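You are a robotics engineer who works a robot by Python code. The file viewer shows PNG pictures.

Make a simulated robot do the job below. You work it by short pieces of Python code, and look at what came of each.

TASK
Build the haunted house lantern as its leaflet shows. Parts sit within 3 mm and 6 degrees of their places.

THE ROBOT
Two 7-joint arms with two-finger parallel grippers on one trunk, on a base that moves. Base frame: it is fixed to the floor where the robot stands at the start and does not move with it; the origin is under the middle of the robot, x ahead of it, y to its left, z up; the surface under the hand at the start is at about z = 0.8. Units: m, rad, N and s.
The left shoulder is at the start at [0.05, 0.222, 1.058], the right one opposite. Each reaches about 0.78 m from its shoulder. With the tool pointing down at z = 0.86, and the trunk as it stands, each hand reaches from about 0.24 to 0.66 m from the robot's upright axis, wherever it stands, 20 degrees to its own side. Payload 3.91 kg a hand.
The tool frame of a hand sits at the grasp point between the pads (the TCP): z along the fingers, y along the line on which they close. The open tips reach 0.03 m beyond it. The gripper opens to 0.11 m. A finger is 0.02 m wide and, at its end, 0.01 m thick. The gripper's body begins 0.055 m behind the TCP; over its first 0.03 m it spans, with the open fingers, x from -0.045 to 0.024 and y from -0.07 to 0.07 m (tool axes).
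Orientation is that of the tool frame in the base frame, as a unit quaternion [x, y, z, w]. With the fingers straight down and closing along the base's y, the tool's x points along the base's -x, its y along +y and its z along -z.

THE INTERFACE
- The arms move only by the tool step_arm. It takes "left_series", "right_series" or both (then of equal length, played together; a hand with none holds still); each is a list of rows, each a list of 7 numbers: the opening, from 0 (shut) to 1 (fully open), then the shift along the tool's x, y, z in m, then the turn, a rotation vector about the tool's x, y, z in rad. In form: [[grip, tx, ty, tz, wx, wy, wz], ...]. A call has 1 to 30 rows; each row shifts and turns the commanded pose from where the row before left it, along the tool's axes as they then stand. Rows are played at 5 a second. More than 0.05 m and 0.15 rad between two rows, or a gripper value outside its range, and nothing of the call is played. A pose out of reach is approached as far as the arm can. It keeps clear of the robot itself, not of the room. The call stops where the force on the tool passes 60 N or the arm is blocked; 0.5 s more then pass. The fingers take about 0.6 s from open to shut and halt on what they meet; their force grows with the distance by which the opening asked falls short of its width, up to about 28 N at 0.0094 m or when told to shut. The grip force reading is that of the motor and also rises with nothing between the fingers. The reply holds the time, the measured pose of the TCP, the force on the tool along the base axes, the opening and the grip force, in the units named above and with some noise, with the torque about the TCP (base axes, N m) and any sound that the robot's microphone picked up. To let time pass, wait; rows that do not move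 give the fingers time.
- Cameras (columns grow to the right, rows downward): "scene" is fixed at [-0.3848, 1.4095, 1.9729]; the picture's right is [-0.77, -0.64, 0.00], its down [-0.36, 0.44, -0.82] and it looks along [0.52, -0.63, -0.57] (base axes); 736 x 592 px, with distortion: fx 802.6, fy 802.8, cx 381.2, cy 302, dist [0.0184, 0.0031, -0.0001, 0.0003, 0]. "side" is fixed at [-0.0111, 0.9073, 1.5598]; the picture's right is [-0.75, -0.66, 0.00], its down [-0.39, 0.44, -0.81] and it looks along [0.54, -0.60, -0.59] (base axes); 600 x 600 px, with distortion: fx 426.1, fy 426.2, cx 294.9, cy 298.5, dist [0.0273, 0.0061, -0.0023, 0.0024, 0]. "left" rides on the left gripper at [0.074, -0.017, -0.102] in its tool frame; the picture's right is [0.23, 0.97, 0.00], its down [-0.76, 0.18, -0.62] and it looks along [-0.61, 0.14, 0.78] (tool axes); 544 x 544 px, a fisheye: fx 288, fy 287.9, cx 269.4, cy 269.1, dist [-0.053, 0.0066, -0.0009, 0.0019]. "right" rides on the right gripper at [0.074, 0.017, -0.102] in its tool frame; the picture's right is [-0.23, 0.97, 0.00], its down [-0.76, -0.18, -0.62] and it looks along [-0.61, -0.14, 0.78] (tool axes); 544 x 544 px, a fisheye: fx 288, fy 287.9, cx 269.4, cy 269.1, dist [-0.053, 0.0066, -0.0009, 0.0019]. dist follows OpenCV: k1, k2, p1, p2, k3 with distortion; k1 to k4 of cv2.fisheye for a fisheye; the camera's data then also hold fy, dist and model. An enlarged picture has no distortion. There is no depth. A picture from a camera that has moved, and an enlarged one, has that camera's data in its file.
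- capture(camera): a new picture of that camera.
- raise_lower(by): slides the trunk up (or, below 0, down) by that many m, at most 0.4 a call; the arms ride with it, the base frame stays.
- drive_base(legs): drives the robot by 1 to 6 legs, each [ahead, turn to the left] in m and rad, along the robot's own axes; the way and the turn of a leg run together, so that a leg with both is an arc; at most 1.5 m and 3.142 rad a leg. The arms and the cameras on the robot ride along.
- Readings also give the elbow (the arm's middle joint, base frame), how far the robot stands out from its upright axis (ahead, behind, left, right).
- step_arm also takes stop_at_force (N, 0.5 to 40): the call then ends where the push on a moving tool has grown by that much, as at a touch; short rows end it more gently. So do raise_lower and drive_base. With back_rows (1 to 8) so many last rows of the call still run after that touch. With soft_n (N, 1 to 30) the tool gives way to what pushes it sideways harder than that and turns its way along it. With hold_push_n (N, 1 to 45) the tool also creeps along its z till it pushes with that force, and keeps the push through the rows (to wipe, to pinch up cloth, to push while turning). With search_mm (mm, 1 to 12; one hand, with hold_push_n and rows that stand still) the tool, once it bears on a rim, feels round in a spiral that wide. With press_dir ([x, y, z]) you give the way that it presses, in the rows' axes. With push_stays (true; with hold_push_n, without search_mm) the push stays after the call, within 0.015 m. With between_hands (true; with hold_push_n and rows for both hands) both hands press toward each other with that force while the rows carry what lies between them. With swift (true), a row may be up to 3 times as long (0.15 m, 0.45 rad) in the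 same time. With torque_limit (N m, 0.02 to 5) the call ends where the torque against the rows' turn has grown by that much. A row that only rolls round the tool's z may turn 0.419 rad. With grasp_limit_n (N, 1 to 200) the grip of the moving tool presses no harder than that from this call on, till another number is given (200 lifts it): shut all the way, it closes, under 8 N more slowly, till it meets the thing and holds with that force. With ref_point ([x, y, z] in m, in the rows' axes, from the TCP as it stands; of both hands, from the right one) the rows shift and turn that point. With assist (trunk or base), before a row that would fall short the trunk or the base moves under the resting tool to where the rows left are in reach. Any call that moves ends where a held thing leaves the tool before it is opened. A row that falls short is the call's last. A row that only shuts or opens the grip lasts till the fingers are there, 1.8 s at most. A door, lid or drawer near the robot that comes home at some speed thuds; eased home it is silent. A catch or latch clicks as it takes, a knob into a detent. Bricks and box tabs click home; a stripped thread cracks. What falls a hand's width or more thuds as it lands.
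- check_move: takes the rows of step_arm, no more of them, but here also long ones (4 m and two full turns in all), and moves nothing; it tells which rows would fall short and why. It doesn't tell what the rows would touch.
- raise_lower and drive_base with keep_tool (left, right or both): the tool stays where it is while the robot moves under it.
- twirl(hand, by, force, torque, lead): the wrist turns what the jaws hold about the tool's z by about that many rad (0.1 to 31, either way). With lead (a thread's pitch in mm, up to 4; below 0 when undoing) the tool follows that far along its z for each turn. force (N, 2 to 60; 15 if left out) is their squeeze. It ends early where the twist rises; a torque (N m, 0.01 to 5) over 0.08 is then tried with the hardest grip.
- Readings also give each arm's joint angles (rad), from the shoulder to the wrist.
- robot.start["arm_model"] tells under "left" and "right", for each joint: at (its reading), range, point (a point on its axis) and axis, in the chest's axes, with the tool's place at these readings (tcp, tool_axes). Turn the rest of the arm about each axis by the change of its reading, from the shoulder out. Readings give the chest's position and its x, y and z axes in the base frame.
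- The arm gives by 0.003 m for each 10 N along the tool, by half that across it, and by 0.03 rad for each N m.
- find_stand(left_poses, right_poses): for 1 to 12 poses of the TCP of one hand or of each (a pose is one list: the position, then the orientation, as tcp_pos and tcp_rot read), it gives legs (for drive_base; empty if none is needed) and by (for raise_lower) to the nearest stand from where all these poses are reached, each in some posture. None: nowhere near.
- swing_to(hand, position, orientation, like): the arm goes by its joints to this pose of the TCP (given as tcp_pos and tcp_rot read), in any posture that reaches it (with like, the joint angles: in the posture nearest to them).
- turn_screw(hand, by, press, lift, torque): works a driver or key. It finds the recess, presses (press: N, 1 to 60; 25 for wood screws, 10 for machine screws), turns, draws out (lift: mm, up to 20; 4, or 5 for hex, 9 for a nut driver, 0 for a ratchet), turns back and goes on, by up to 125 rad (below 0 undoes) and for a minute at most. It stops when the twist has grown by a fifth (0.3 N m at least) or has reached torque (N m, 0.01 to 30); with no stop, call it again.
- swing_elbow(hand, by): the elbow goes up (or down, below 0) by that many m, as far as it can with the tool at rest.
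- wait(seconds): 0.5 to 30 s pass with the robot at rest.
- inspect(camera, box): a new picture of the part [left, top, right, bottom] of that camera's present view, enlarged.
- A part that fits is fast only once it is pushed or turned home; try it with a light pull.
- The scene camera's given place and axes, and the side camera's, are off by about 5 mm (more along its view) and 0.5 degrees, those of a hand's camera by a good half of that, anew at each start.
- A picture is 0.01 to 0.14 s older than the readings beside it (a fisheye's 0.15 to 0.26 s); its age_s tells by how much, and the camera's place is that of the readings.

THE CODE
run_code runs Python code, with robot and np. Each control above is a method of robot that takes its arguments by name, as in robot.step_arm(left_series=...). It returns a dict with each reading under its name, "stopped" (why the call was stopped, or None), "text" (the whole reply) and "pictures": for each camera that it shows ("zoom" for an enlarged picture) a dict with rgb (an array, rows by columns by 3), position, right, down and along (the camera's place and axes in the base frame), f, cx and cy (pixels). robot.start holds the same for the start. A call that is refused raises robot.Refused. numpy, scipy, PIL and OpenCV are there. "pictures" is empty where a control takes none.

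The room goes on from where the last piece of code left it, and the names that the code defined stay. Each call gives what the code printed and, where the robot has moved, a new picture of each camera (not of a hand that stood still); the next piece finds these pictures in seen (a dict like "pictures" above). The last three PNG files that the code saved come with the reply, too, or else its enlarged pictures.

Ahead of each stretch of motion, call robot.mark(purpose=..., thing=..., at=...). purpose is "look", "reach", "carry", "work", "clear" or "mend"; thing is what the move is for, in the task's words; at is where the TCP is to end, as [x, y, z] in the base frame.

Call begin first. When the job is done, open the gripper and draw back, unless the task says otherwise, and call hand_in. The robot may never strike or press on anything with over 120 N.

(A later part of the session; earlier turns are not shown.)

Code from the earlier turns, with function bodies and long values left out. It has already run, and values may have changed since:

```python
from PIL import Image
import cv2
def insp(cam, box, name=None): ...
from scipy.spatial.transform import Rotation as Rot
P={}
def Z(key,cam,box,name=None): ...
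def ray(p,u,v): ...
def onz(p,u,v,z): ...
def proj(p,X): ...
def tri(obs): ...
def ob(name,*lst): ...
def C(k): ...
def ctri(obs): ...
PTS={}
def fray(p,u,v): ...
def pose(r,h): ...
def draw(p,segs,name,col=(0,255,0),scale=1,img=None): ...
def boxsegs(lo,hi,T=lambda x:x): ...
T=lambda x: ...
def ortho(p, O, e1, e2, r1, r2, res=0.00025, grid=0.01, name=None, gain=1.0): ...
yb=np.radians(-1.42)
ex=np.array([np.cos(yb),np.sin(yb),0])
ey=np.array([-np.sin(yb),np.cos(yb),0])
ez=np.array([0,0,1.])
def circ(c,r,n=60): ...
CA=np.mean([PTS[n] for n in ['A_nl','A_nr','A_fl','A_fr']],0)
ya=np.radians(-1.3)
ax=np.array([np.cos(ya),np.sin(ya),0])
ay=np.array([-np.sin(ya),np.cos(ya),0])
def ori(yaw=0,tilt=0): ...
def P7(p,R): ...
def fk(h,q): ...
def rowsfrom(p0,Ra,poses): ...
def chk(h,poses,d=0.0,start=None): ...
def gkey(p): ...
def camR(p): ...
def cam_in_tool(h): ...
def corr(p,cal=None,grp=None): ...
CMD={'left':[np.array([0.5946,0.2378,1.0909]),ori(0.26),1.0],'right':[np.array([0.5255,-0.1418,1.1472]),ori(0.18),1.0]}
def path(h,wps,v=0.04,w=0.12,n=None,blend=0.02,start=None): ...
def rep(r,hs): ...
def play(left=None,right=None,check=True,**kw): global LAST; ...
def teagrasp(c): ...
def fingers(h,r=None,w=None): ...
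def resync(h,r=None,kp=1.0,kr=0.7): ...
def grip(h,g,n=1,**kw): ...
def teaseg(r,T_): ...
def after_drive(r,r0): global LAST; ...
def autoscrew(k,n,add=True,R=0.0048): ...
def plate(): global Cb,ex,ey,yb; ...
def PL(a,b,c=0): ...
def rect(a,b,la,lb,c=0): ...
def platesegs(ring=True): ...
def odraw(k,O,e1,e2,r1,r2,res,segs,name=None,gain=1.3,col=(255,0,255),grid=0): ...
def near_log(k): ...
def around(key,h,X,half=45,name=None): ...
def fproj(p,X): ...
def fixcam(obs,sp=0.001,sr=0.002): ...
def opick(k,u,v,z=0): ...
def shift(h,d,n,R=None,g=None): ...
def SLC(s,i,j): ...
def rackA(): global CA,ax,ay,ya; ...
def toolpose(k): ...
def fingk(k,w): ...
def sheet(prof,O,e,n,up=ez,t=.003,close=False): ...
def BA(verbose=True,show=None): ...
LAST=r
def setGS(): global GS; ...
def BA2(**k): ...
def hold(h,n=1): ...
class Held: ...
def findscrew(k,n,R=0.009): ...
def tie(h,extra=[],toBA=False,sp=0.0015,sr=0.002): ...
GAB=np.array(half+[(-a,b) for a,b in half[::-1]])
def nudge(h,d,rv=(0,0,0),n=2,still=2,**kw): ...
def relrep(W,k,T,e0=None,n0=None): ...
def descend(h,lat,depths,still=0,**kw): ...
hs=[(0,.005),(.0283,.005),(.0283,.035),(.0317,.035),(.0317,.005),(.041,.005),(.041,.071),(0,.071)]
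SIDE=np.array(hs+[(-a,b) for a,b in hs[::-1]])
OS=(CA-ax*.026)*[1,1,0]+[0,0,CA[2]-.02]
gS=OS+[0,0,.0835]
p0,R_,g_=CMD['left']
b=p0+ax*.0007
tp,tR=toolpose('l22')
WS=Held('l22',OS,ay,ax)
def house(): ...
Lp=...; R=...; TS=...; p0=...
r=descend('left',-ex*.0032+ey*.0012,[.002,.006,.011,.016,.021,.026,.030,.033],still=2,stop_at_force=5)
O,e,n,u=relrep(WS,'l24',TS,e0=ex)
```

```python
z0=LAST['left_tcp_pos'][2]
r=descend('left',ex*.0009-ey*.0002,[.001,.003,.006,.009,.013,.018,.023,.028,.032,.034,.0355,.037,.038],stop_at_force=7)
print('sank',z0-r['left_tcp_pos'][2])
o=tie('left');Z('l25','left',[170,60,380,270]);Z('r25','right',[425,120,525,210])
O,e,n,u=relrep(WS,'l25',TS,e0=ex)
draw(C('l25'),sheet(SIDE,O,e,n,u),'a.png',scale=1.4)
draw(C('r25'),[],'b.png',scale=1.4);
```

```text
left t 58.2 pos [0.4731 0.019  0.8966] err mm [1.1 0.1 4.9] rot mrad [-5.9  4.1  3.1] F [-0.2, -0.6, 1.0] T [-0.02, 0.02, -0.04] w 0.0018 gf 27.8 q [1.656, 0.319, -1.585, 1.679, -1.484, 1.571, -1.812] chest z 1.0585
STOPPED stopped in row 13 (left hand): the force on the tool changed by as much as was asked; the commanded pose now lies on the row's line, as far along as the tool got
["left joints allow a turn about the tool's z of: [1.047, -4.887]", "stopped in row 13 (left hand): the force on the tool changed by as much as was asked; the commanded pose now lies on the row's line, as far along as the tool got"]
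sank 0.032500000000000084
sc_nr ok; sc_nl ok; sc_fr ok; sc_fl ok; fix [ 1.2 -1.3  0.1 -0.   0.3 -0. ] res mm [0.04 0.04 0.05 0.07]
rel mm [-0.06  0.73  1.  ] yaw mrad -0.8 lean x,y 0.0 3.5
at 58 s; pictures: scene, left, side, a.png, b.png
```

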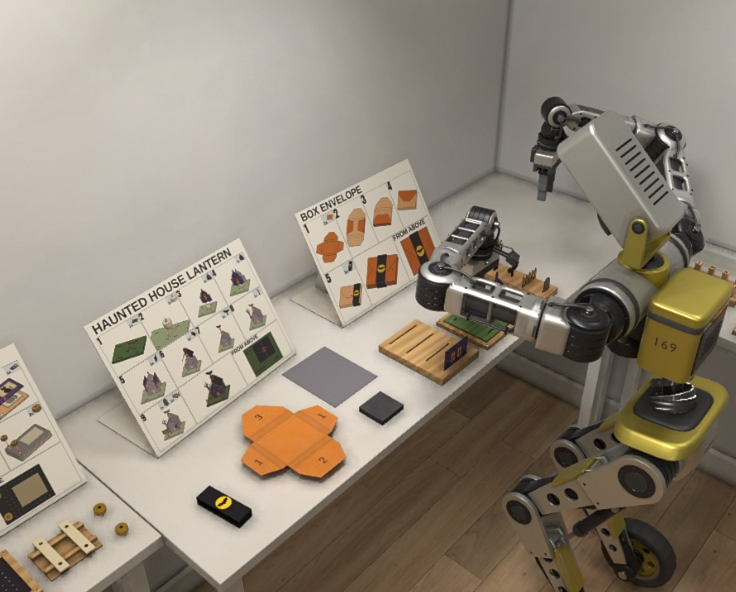

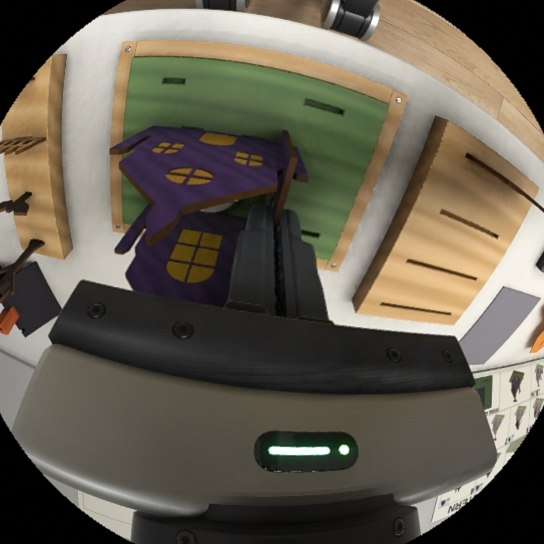

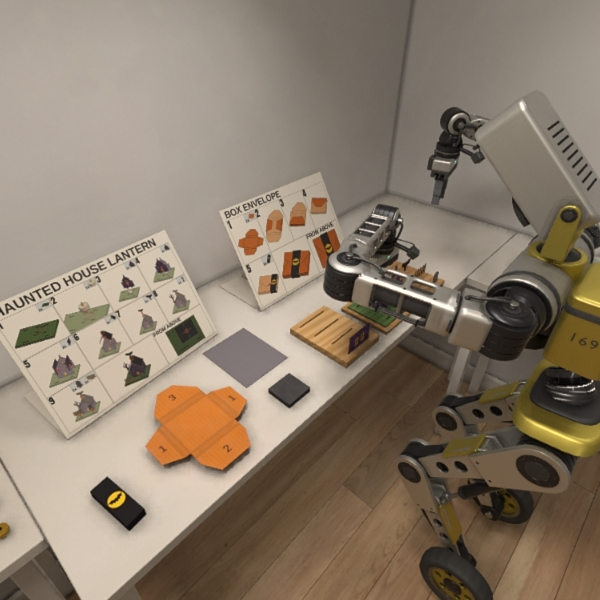

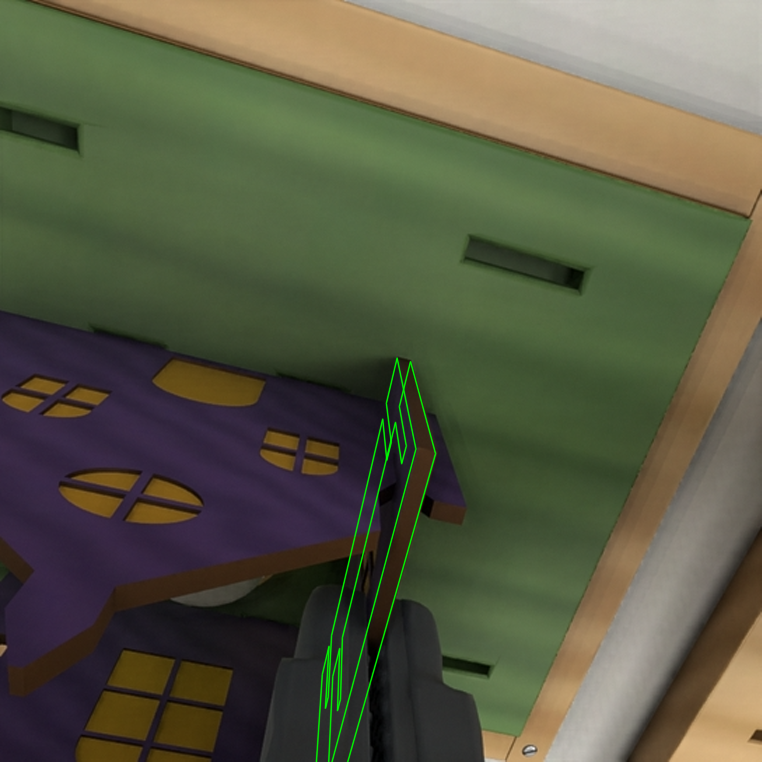

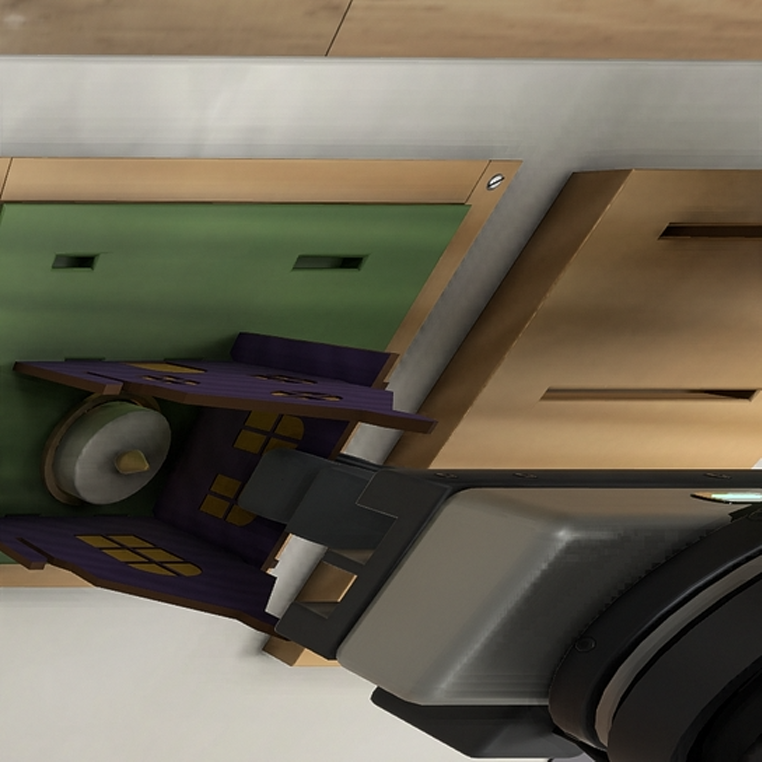

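```python
tp,tR=toolpose('l25');print(tp,CMD['left'][0],(tR*CMD['left'][1].inv()).as_rotvec())
CMD['left'][0]=tp-[0.0005,0,0.0005]
robot.mark(purpose='clear',thing='side wall',at=list(tp+[0,0,.04]))
r=grip('left',0.2)
OS2=(CA-ax*.078)*[1,1,0]+[0,0,CA[2]-.02];gS=OS2+[0,0,.0835];R=ori(90+np.degrees(ya)-0.2)
robot.mark(purpose='reach',thing='second side wall',at=list(gS))
p0=CMD['left'][0]
Lp=path('left',[(p0+[0,0,.042],),(p0+[-.01,.045,.055],ori(12),.24),(gS+[0,0,.05],R,.27),(gS+[.0005,0,.001],R)],v=0.03,w=0.135,blend=0.008);print(len(Lp))
r=play(Lp+Lp[-1:]*2)
o=tie('left',toBA=True);Z('l26','left',[165,70,385,320])
draw(C('l26'),fingk('l26',.0297)+sheet(SIDE,OS2,ay,ax)+[[PTS[n]] for n in['A_nr','A_nl']],'a.png',scale=1.6)
tp,tR=toolpose('l26');print(tp,(tp-OS2)@ax,(tp-OS2)@ay,(tR*ori(90+np.degrees(ya)).inv()).as_rotvec())
```

```text
[0.4743 0.0179 0.8967] [0.472  0.0189 0.8966] [-0.0034  0.0036  0.0027]
left t 58.8 pos [0.4729 0.019  0.8965] err mm [-0.9  1.1  0.3] rot mrad [ 2.  -2.   3.1] F [0.0, -0.7, 0.5] T [-0.01, -0.02, -0.03] w 0.0218 gf 0.1 q [1.66, 0.316, -1.588, 1.682, -1.491, 1.573, -1.805] chest z 1.0585
["left joints allow a turn about the tool's z of: [1.047, -4.887]"]
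17
left t 62.6 pos [0.4054 0.1946 0.8857] err mm [-0.2 -0.5  1. ] rot mrad [-2.8  0.   0.9] F [0.2, -0.2, -0.1] T [0.0, 0.02, -0.01] w 0.0288 gf 0.0 q [1.714, 0.981, -1.667, 2.204, -1.491, 1.541, -0.382] chest z 1.0578
["left joints allow a turn about the tool's z of: [2.618, -3.316]"]
sc_nl ok; sc_fl ok; fix [-0.2 -1.5 -0.7 -0.1  0.3  0.6] res mm [0.07 0.05]
[0.4049 0.1946 0.8863] -0.00018073912424696677 -0.0005095870951023485 [-0.0017  0.0016 -0.0037]
at 63 s; pictures: scene, left, side, a.png
```

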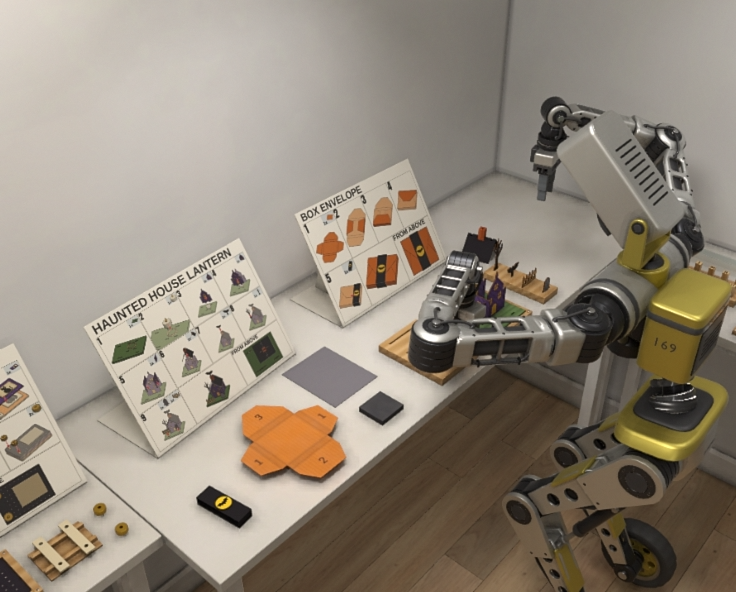

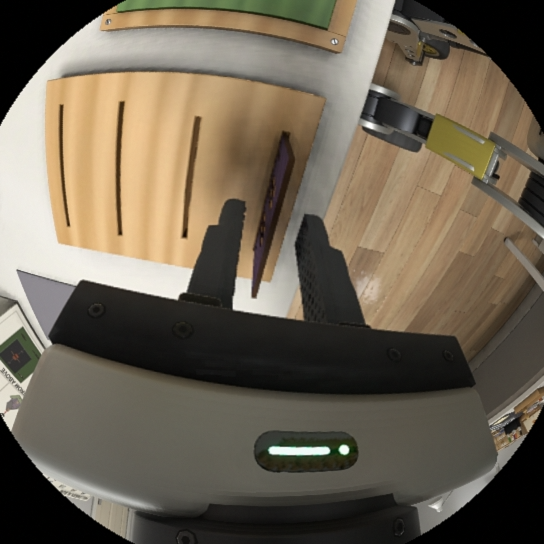

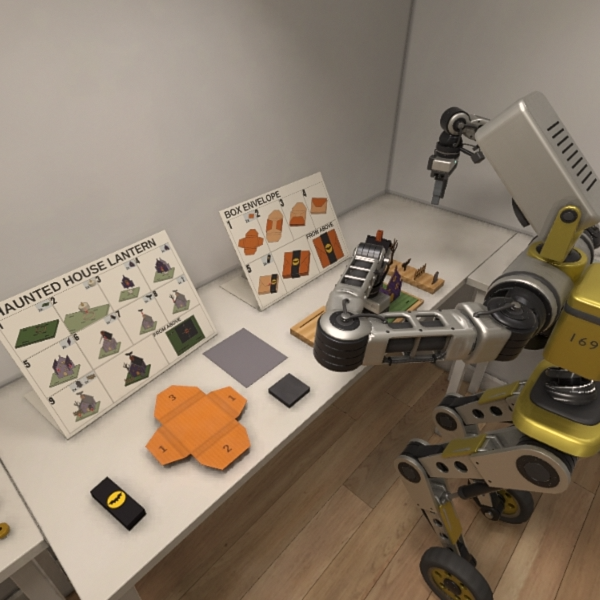

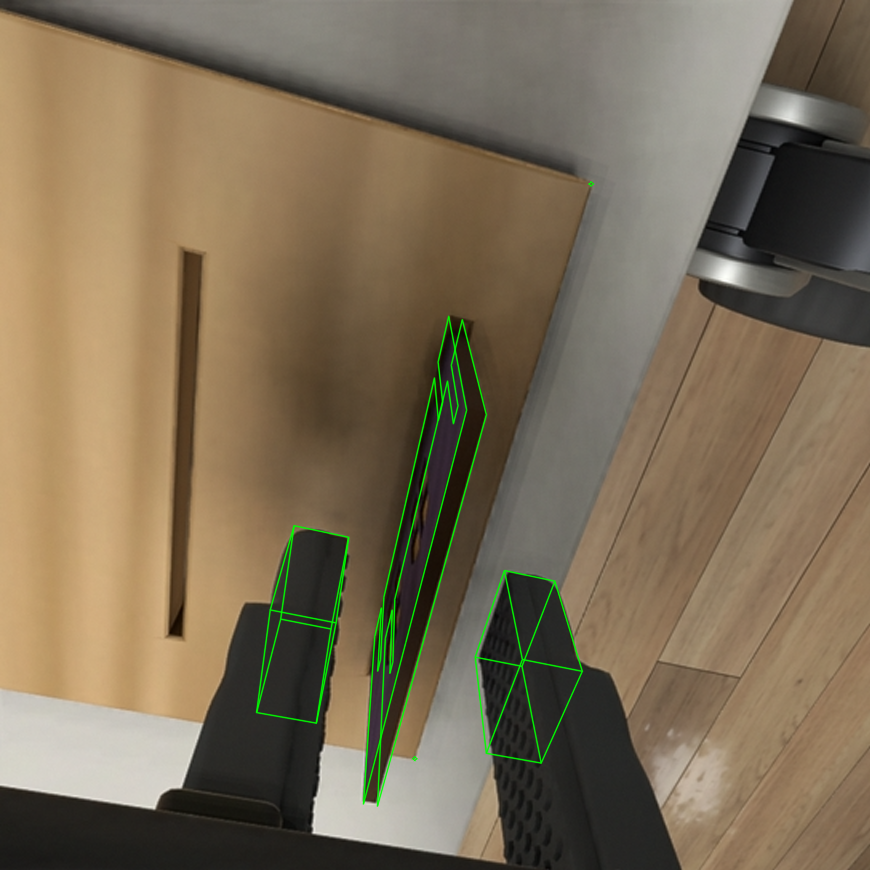

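```python
CMD['left'][0]=tp.copy()
r=grip('left',0.0)
o=tie('left');Z('l27','left',[165,70,385,320])
tp,tR=toolpose('l27');print(tp,(tp-OS2)@ax,(tp-OS2)@ay,(tR*ori(90+np.degrees(ya)).inv()).as_rotvec())
WS2=Held('l27',OS2,ay,ax);print(WS2.O,WS2.e,WS2.up)
if 0.001<r['left_gripper_width']<0.004:
    CMD['left'][0]=tp.copy()
    TS2=PL(.015,-.0515,-.005);tgt,_=WS2.tool_for(TS2,ex);R=Rot.from_euler('z',-np.pi/2+yb-ya+0.003)*CMD['left'][1]
    robot.mark(purpose='carry',thing='second side wall',at=list(tgt))
    p0=CMD['left'][0];tg=tgt-ex*.001
    Lp=path('left',[(p0+[0,0,.045],),([.44,.09,1.035],ori(40)),(tg+[0,0.035,.152],R),(tg+[0,-.001,.14],R),(tg+[0,0,.067],R)],v=0.035,w=0.135,blend=0.01);print(len(Lp))
    r=play(Lp+Lp[-1:]*2)
    o=tie('left',toBA=True);Z('l28','left',[170,60,380,270]);Z('r28','right',[400,120,500,215]);o=tie('right')
    O,e,n,u=relrep(WS2,'l28',TS2,e0=ex)
    draw(C('l28'),sheet(SIDE,O,e,n,u)+house(),'a.png',scale=1.5)
    draw(C('r28'),sheet(SIDE,O,e,n,u)+house(),'b.png',scale=1.5)
```

```text
left t 63.2 pos [0.4055 0.1946 0.8857] err mm [ 0.6 -0.  -0.6] rot mrad [-2.8  0.   0.9] F [0.0, -1.1, -0.7] T [-0.01, -0.04, 0.02] w 0.0018 gf 28.0 q [1.714, 0.981, -1.667, 2.204, -1.492, 1.541, -0.382] chest z 1.0578
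["left joints allow a turn about the tool's z of: [2.618, -3.316]"]
sc_nl ok; sc_fl ok; fix [-0.2 -1.5 -0.6 -0.1  0.2 -0. ] res mm [0.03 0.02]
[0.405  0.1947 0.8864] -8.190526423510277e-05 -0.00042546560119309203 [-0.0018  0.0009 -0.0044]
[-0.0006  0.      0.0862] [-1.      0.     -0.0018] [ 0.0018  0.     -1.    ]
19
left t 67.5 pos [ 0.4705 -0.0566  0.9645] err mm [0.1 1.4 0.3] rot mrad [-2.  -2.   0.1] F [-0.6, 0.4, 0.4] T [-0.02, 0.02, 0.0] w 0.0018 gf 27.9 q [1.806, 0.061, -1.541, 1.426, -1.346, 1.644, -1.792] chest z 1.0574
["left joints allow a turn about the tool's z of: [1.222, -5.411]"]
sc_nr ok; sc_nl ok; sc_fr ok; sc_fl ok; fix [ 0.7 -0.5  0.2 -0.3 -0.2  1.6] res mm [0.05 0.06 0.05 0.01]
sc_nr ok; sc_nl ok; sc_fr ok; sc_fl no; fix [ 0.1 -0.  -1.1 -0.2  0.   0.5] res mm [0.08 0.03 0.06]
rel mm [ 0.43  0.1  66.95] yaw mrad -1.4 lean x,y -2.9 0.5
at 68 s; pictures: scene, left, side, a.png, b.png
```

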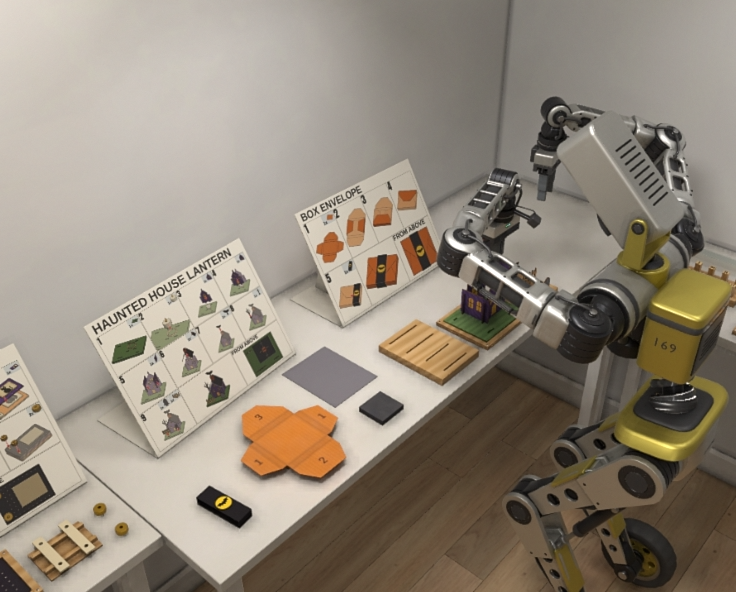

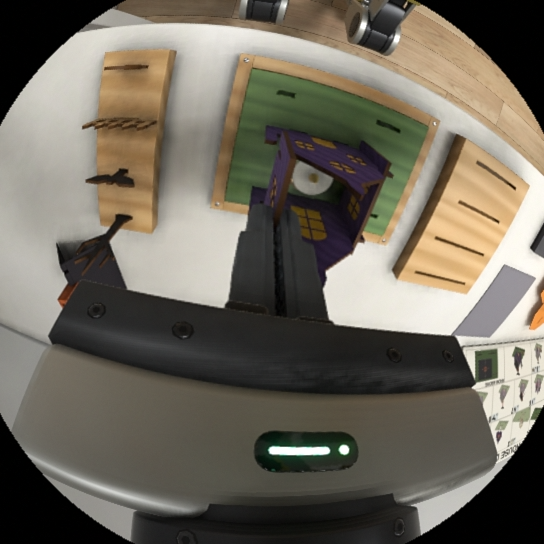

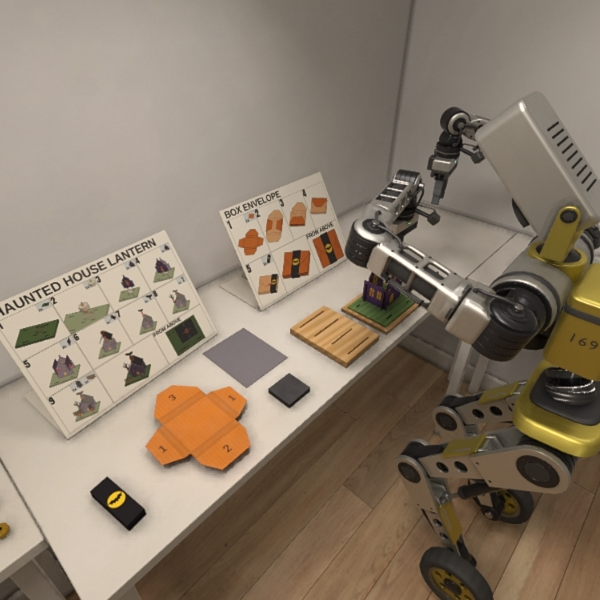

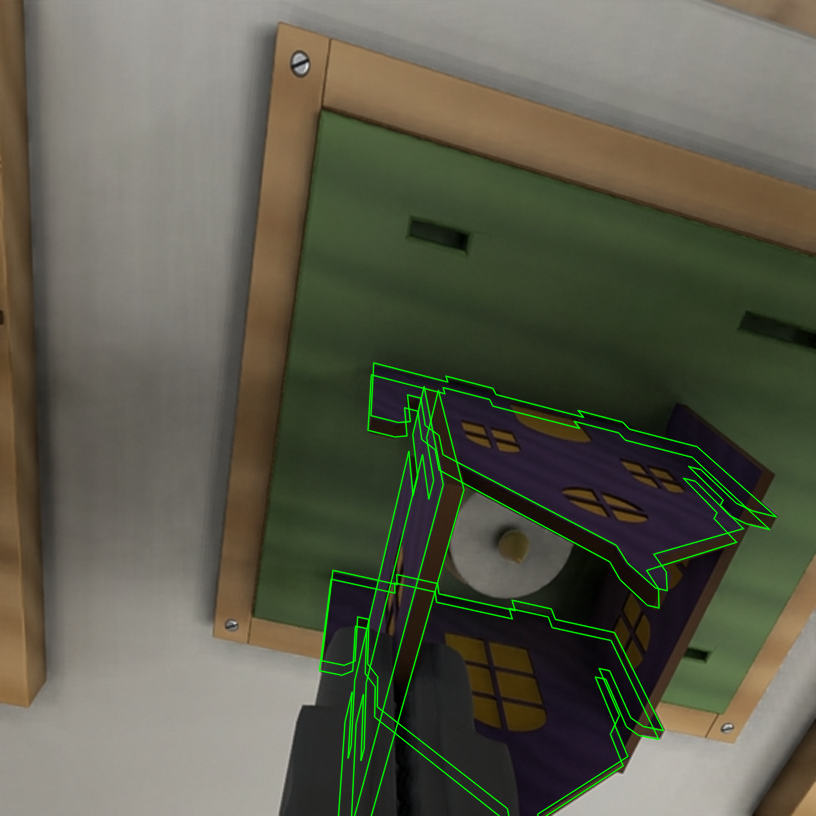

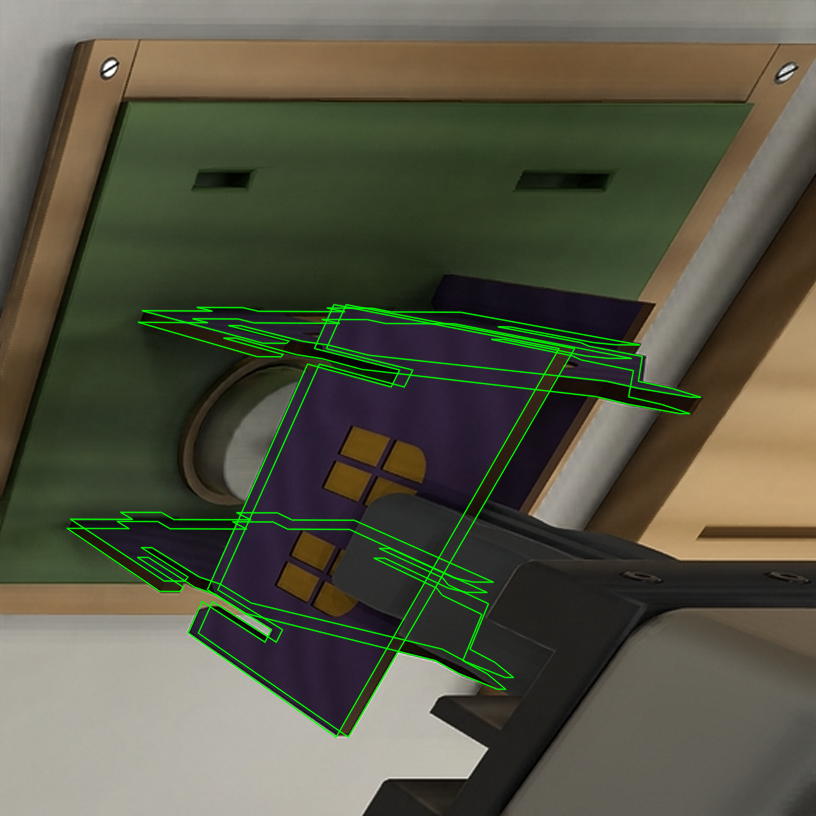

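```python
z0=LAST['left_tcp_pos'][2]
r=descend('left',-ex*.0001+ey*.0003,[.003,.007,.012,.017,.022,.027,.032,.036,.039,.043,.048,.053,.058,.062,.065,.067,.0685,.070,.071],stop_at_force=7)
print('sank',z0-r['left_tcp_pos'][2])
o=tie('left');Z('l29','left',[170,60,380,270]);Z('r29','right',[400,120,500,215])
O,e,n,u=relrep(WS2,'l29',TS2,e0=ex)
draw(C('r29'),[],'b.png',scale=1.4);
```

```text
left t 71.6 pos [ 0.4715 -0.0584  0.8982] err mm [ 1.2 -0.7  5. ] rot mrad [-6.  -1.9  0.1] F [-1.1, -0.9, 0.8] T [-0.02, 0.04, -0.01] w 0.0018 gf 28.4 q [1.696, 0.07, -1.621, 1.477, -1.443, 1.536, -1.768] chest z 1.0573
STOPPED stopped in row 18 (left hand): the force on the tool changed by as much as was asked; the commanded pose now lies on the row's line, as far along as the tool got
["left joints allow a turn about the tool's z of: [1.222, -5.236]", "stopped in row 18 (left hand): the force on the tool changed by as much as was asked; the commanded pose now lies on the row's line, as far along as the tool got"]
sank 0.06630000000000003
sc_nr ok; sc_nl ok; sc_fr ok; sc_fl no; fix [-0.   0.5  0.6  0.5  0.4  0.8] res mm [0.07 0.05 0.04]
rel mm [ 0.82 -0.73  1.32] yaw mrad -0.3 lean x,y -3.6 3.1
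at 72 s; pictures: scene, left, side, b.png
```

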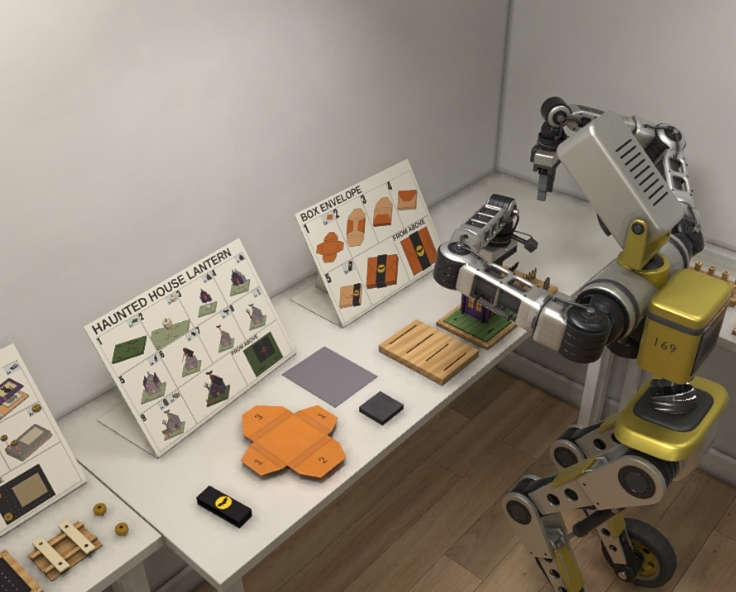

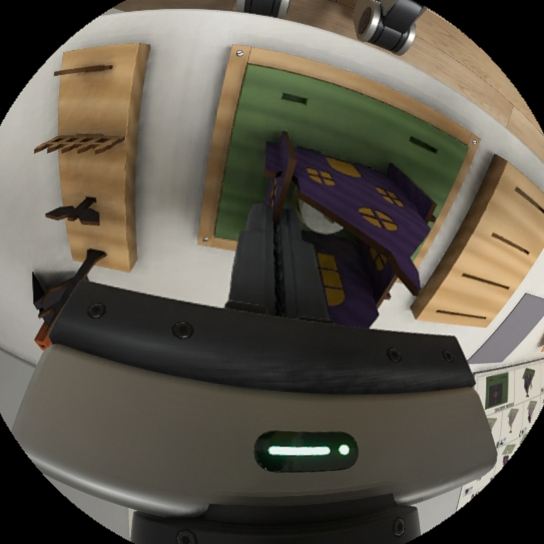

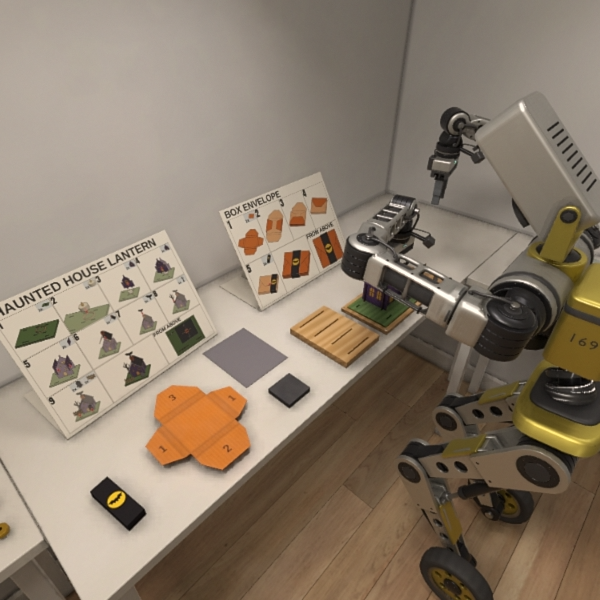

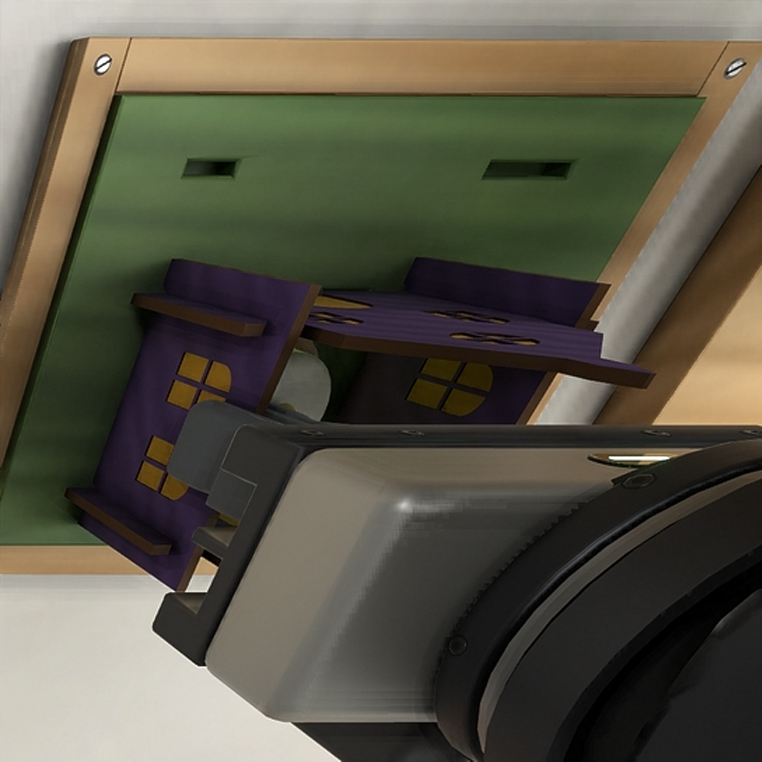

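```python
ob('ch_nr',('r1roof',195,412),('d1roof',329,136),('r0roof',196,417));ob('ch_nl',('r1roof',249,392),('d1roof',313,152),('r0roof',247,399))
ob('ch_fl',('r1roof',287,440),('d1roof',271,141),('r0roof',277,436));ob('ch_fr',('r1roof',232,464),('d1roof',288,125),('r0roof',226,455))
CH=['ch_nr','ch_nl','ch_fl','ch_fr']
BA2(verbose=False,show=CH+['chim','roof_nl','roof_fl','roof_nr','B_nl','B_nr','B_fl','treetip','sc_nl'])
Cc=np.mean([PTS[n] for n in CH],0);v=PTS['roof_fl']-PTS['roof_nl'];yr=np.arctan2(v[1],v[0]);rx=np.array([np.cos(yr),np.sin(yr),0]);ry=np.cross(ez,rx)
print(Cc,np.degrees(yr))
for n in CH+['chim','roof_nl','roof_fl','roof_nr']: print(n,np.round([(PTS[n]-Cc)@a*1000 for a in(rx,ry,ez)],1))
Z('r30roof','right',[220,205,310,300],'a.png');Z('s30roof','scene',[452,218,512,273],'b.png')
odraw('r1roof',Cc-ez*.024,-ry,rx,(-.03,.03),(-.05,.05),0.00015,[],'c.png',gain=2.2,grid=0.01);
```

```text
sc_nl [0.3888 0.0876 0.8124] [0.3 0.4 0.7] [0.3 0.3 0.1 0.  0.1 0.1 0.2 0.1 0.1 0.  0.  0.1 0.2 0.2 0.2 0.1]
B_nl [ 0.379  -0.1603  0.8201] [0.5 0.4 0.7] [0.5 0.4 0.4 0.3]
B_nr [ 0.3772 -0.2264  0.8201] [0.5 0.5 0.7] [0.1 0.2 0.2 0.4]
B_fl [ 0.5688 -0.166   0.8201] [0.5 0.5 0.7] [0.3 0.4 0.4]
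treetip [ 0.5512 -0.197   0.9169] [0.6 0.5 0.8] [0.1 0.4 0.3 0.6 0.6]
chim [ 0.6484 -0.2739  0.8783] [0.7 0.6 0.9] [0.3 0.2 0.1 0.1 0.2]
roof_nl [ 0.5973 -0.2347  0.8018] [0.6 0.6 0.9] [0.3 0.6 0.3]
roof_fl [ 0.679  -0.2168  0.8011] [0.7 0.6 1. ] [0.2 0.1 0.2]
roof_nr [ 0.6179 -0.3311  0.8013] [1.1 0.9 1.8] [0.1 0.1]
ch_nr [ 0.6414 -0.2845  0.8783] [0.8 0.7 1. ] [0.5 0.3 0.4]
ch_nl [ 0.6381 -0.2673  0.8786] [0.7 0.6 1. ] [0.  0.4 0.2]
ch_fl [ 0.6546 -0.2624  0.8795] [0.8 0.6 1. ] [0.2 0.6 0.3]
ch_fr [ 0.6587 -0.2805  0.8791] [0.8 0.7 1. ] [0.2 0.3 0.3]
scene [-1.75 -2.38 -3.06] [ 0.23 -0.    0.04] sd [2.  1.9 2. ]
side [1.87 3.81 3.9 ] [ 0.13 -0.13  0.01] sd [1.3 1.3 1.3]
left [-0.65  0.95  1.71] [-0.04  0.02  0.19] sd [0.4 0.6 0.6]
right [0.79 1.54 0.05] [ 0.28 -0.08  0.09] sd [0.8 0.9 0.9]
plate [ 0.4579 -0.0057  0.8124] -1.4821475664490347
[0.4829 0.1938 0.8201] -1.3296590494266751 [(np.float64(0.07790944020285843), np.float64(8.615717262050872e-05)), (np.float64(0.025851961973557384), np.float64(0.00026391951990589616))]
[ 0.6482 -0.2737  0.8789] 12.30486205442783
ch_nr [-9.  -9.2 -0.6]
ch_nl [-8.5  8.4 -0.3]
ch_fl [8.6 9.6 0.6]
ch_fr [ 8.8 -8.9  0.2]
chim [ 0.1 -0.3 -0.6]
roof_nl [-41.4  48.9 -77.1]
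roof_fl [ 42.2  48.9 -77.8]
roof_nr [-41.8 -49.7 -77.6]
at 72 s; pictures: a.png, b.png, c.png
```

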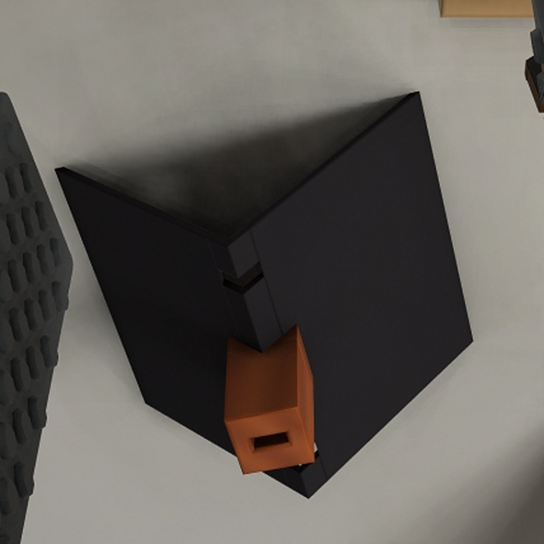

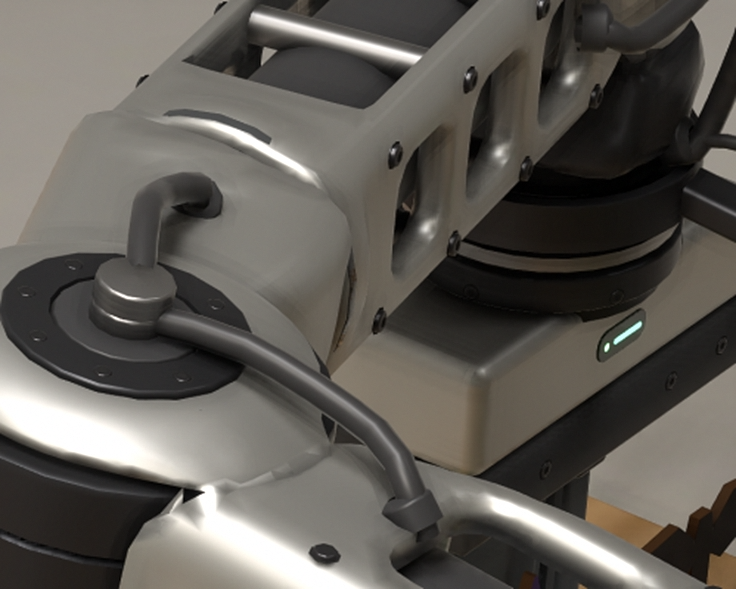

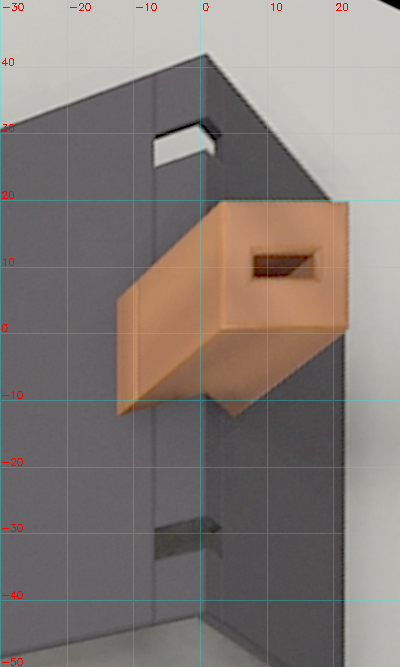

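```python
tp,tR=toolpose('l29');CMD['left'][0]=tp-[0.0005,0,0.0005]
robot.mark(purpose='clear',thing='second side wall',at=[0.44,0.27,1.04])
r=grip('left',0.2)
CMD['right'][0]=pose(LAST,'right')[0]
gR=Cc+[0,0,.010];R=ori(np.degrees(yr))
robot.mark(purpose='reach',thing='roof',at=list(gR))
p0=CMD['left'][0]
Lp=path('left',[(p0+[0,0,.105],),([.46,.08,1.035],ori(-8)),([.44,.27,1.04],ori(-22))],v=0.035,blend=0.015)
Rp=path('right',[(gR+[-.01,0,.07],R,.38),(gR,R,.38)],n=len(Lp),blend=0.02);print(len(Lp))
r=play(Lp+Lp[-1:]*2,Rp+Rp[-1:]*2)
Z('r31','right',[195,120,365,290]);
def roofsegs(O,a,b,u=ez):
    f=lambda x,y,z:O+a*x+b*y+u*z
    s=[[f(x,-.049,-.0776),f(x,0,-.024),f(x,.049,-.0776)] for x in(-.042,.042)]+[[f(-.042,y,z),f(.042,y,z)] for y,z in[(-.049,-.0776),(.049,-.0776),(0,-.024)]]
    s+=[[f(i*.009,j*.009,0) for i,j in[(-1,-1),(1,-1),(1,1),(-1,1),(-1,-1)]]]
    for c in(-.03,.03): s+=[[f(c-.0023,-.0047,-.029),f(c-.0023,0,-.024),f(c-.0023,.0047,-.029),f(c+.0023,.0047,-.029),f(c+.0023,0,-.024),f(c+.0023,-.0047,-.029),f(c-.0023,-.0047,-.029)]]
    return [np.array(x) for x in s]
draw(C('r31'),fingk('r31',r['right_gripper_width'])+roofsegs(Cc,rx,ry),'a.png',scale=1.7)
Z('l31','left',[30,60,200,230],'b.png');
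```

```text
left t 72.2 pos [ 0.4711 -0.0572  0.8972] err mm [-0.3  1.4 -0.8] rot mrad [-6.  -1.9  0.1] F [-0.6, 0.2, 0.9] T [-0.01, -0.04, -0.02] w 0.0219 gf 0.1 q [1.696, 0.073, -1.621, 1.484, -1.443, 1.536, -1.766] chest z 1.0573
["left joints allow a turn about the tool's z of: [1.222, -5.236]"]
15
left t 75.7 pos [0.4365 0.2709 1.0413] err mm [-3.5  0.9  1.3] rot mrad [-3.9  0.8  3.7] F [0.6, 0.0, -0.3] T [-0.02, 0.02, 0.02] w 0.0219 gf 0.1 q [1.981, 1.054, -1.485, 1.89, -1.222, 1.915, -2.616] chest z 1.0593
right t 75.7 pos [ 0.6493 -0.2716  0.8933] err mm [1.1 2.1 4.4] rot mrad [ 6.   0.6 -2.3] F [0.4, -0.4, 0.8] T [0.01, 0.01, -0.01] w 0.0423 gf 0.1 q [1.735, 0.522, -1.855, 0.897, -1.328, 1.503, -3.002] chest z 1.0593
["left joints allow a turn about the tool's z of: [0.349, -5.76]", "right joints allow a turn about the tool's z of: [6.109, 0.0]"]
at 76 s; pictures: scene, right, left, side, a.png, b.png
```

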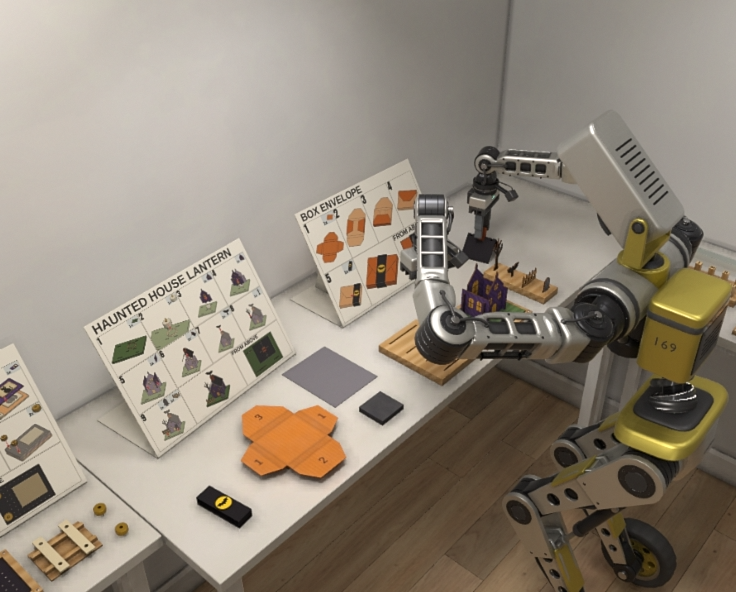

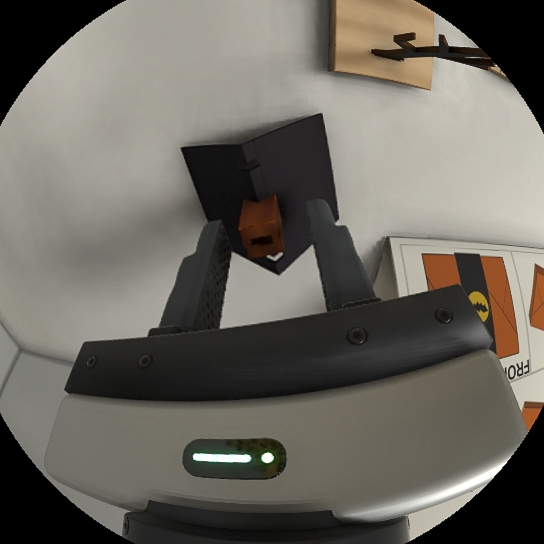

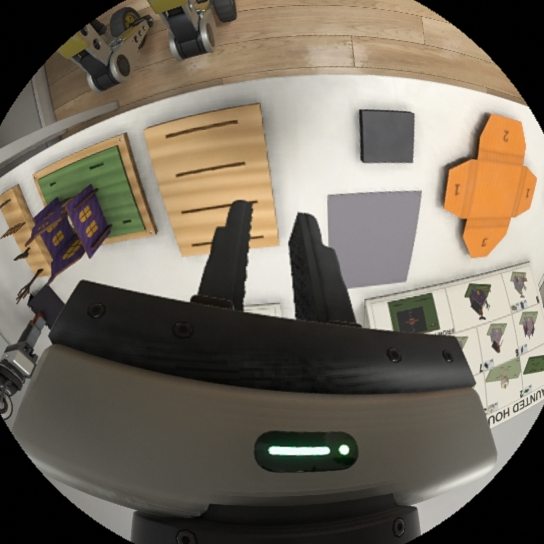

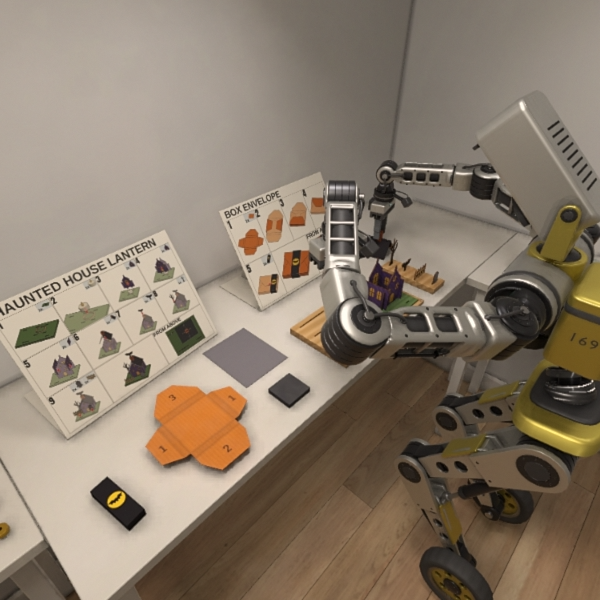

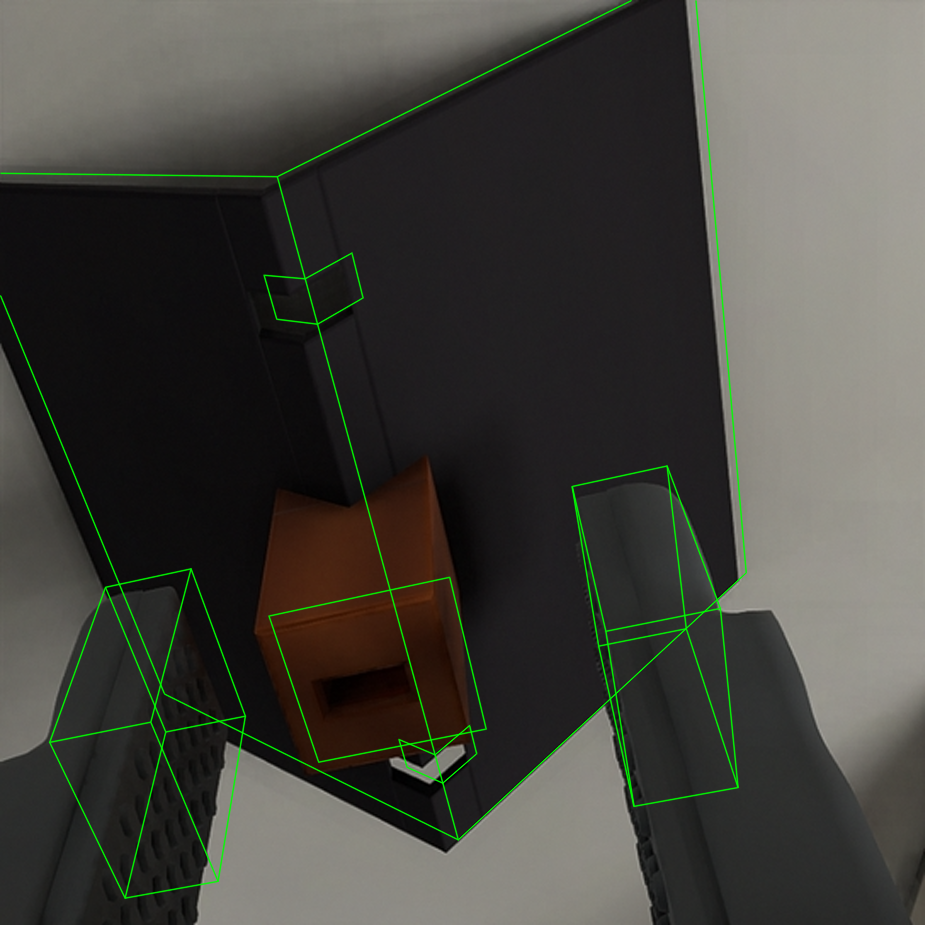

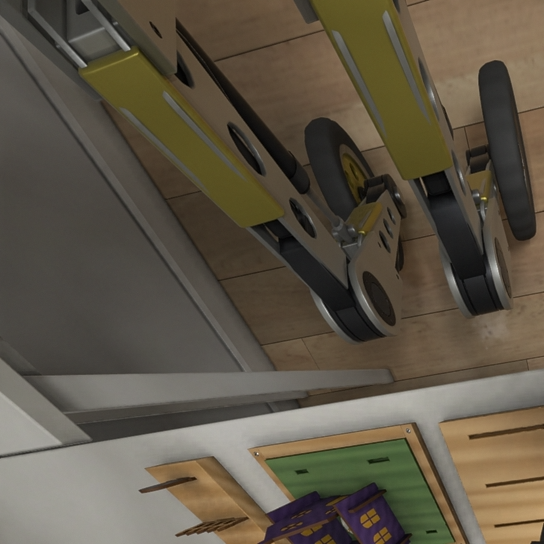

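```python
LS=[(97,310),(183,330),(394,354),(448,356)];RS=[(91,361),(145,361),(357,336),(444,315)]
ims=[]
for h,L in[('left',LS),('right',RS)]:
    row=[]
    for i,(u,v) in enumerate(L):
        p=Z('rs_%s%d'%(h,i),h,[u-16,v-16,u+16,v+16]);im=(255*(p['rgb']/255.)**.5).astype(np.uint8);row.append(cv2.resize(im,(272,272),interpolation=cv2.INTER_AREA))
    ims.append(np.hstack(row))
Image.fromarray(np.vstack(ims)).save('a.png')
Z('r31b','right',[170,100,350,285]);Image.fromarray((255*(P['r31b']['rgb']/255.)**.6).astype(np.uint8)).resize((1088,1088),Image.BICUBIC).save('b.png')
Z('r31c','right',[315,20,450,110],'c.png');
```

```text
at 76 s; pictures: a.png, b.png, c.png
```

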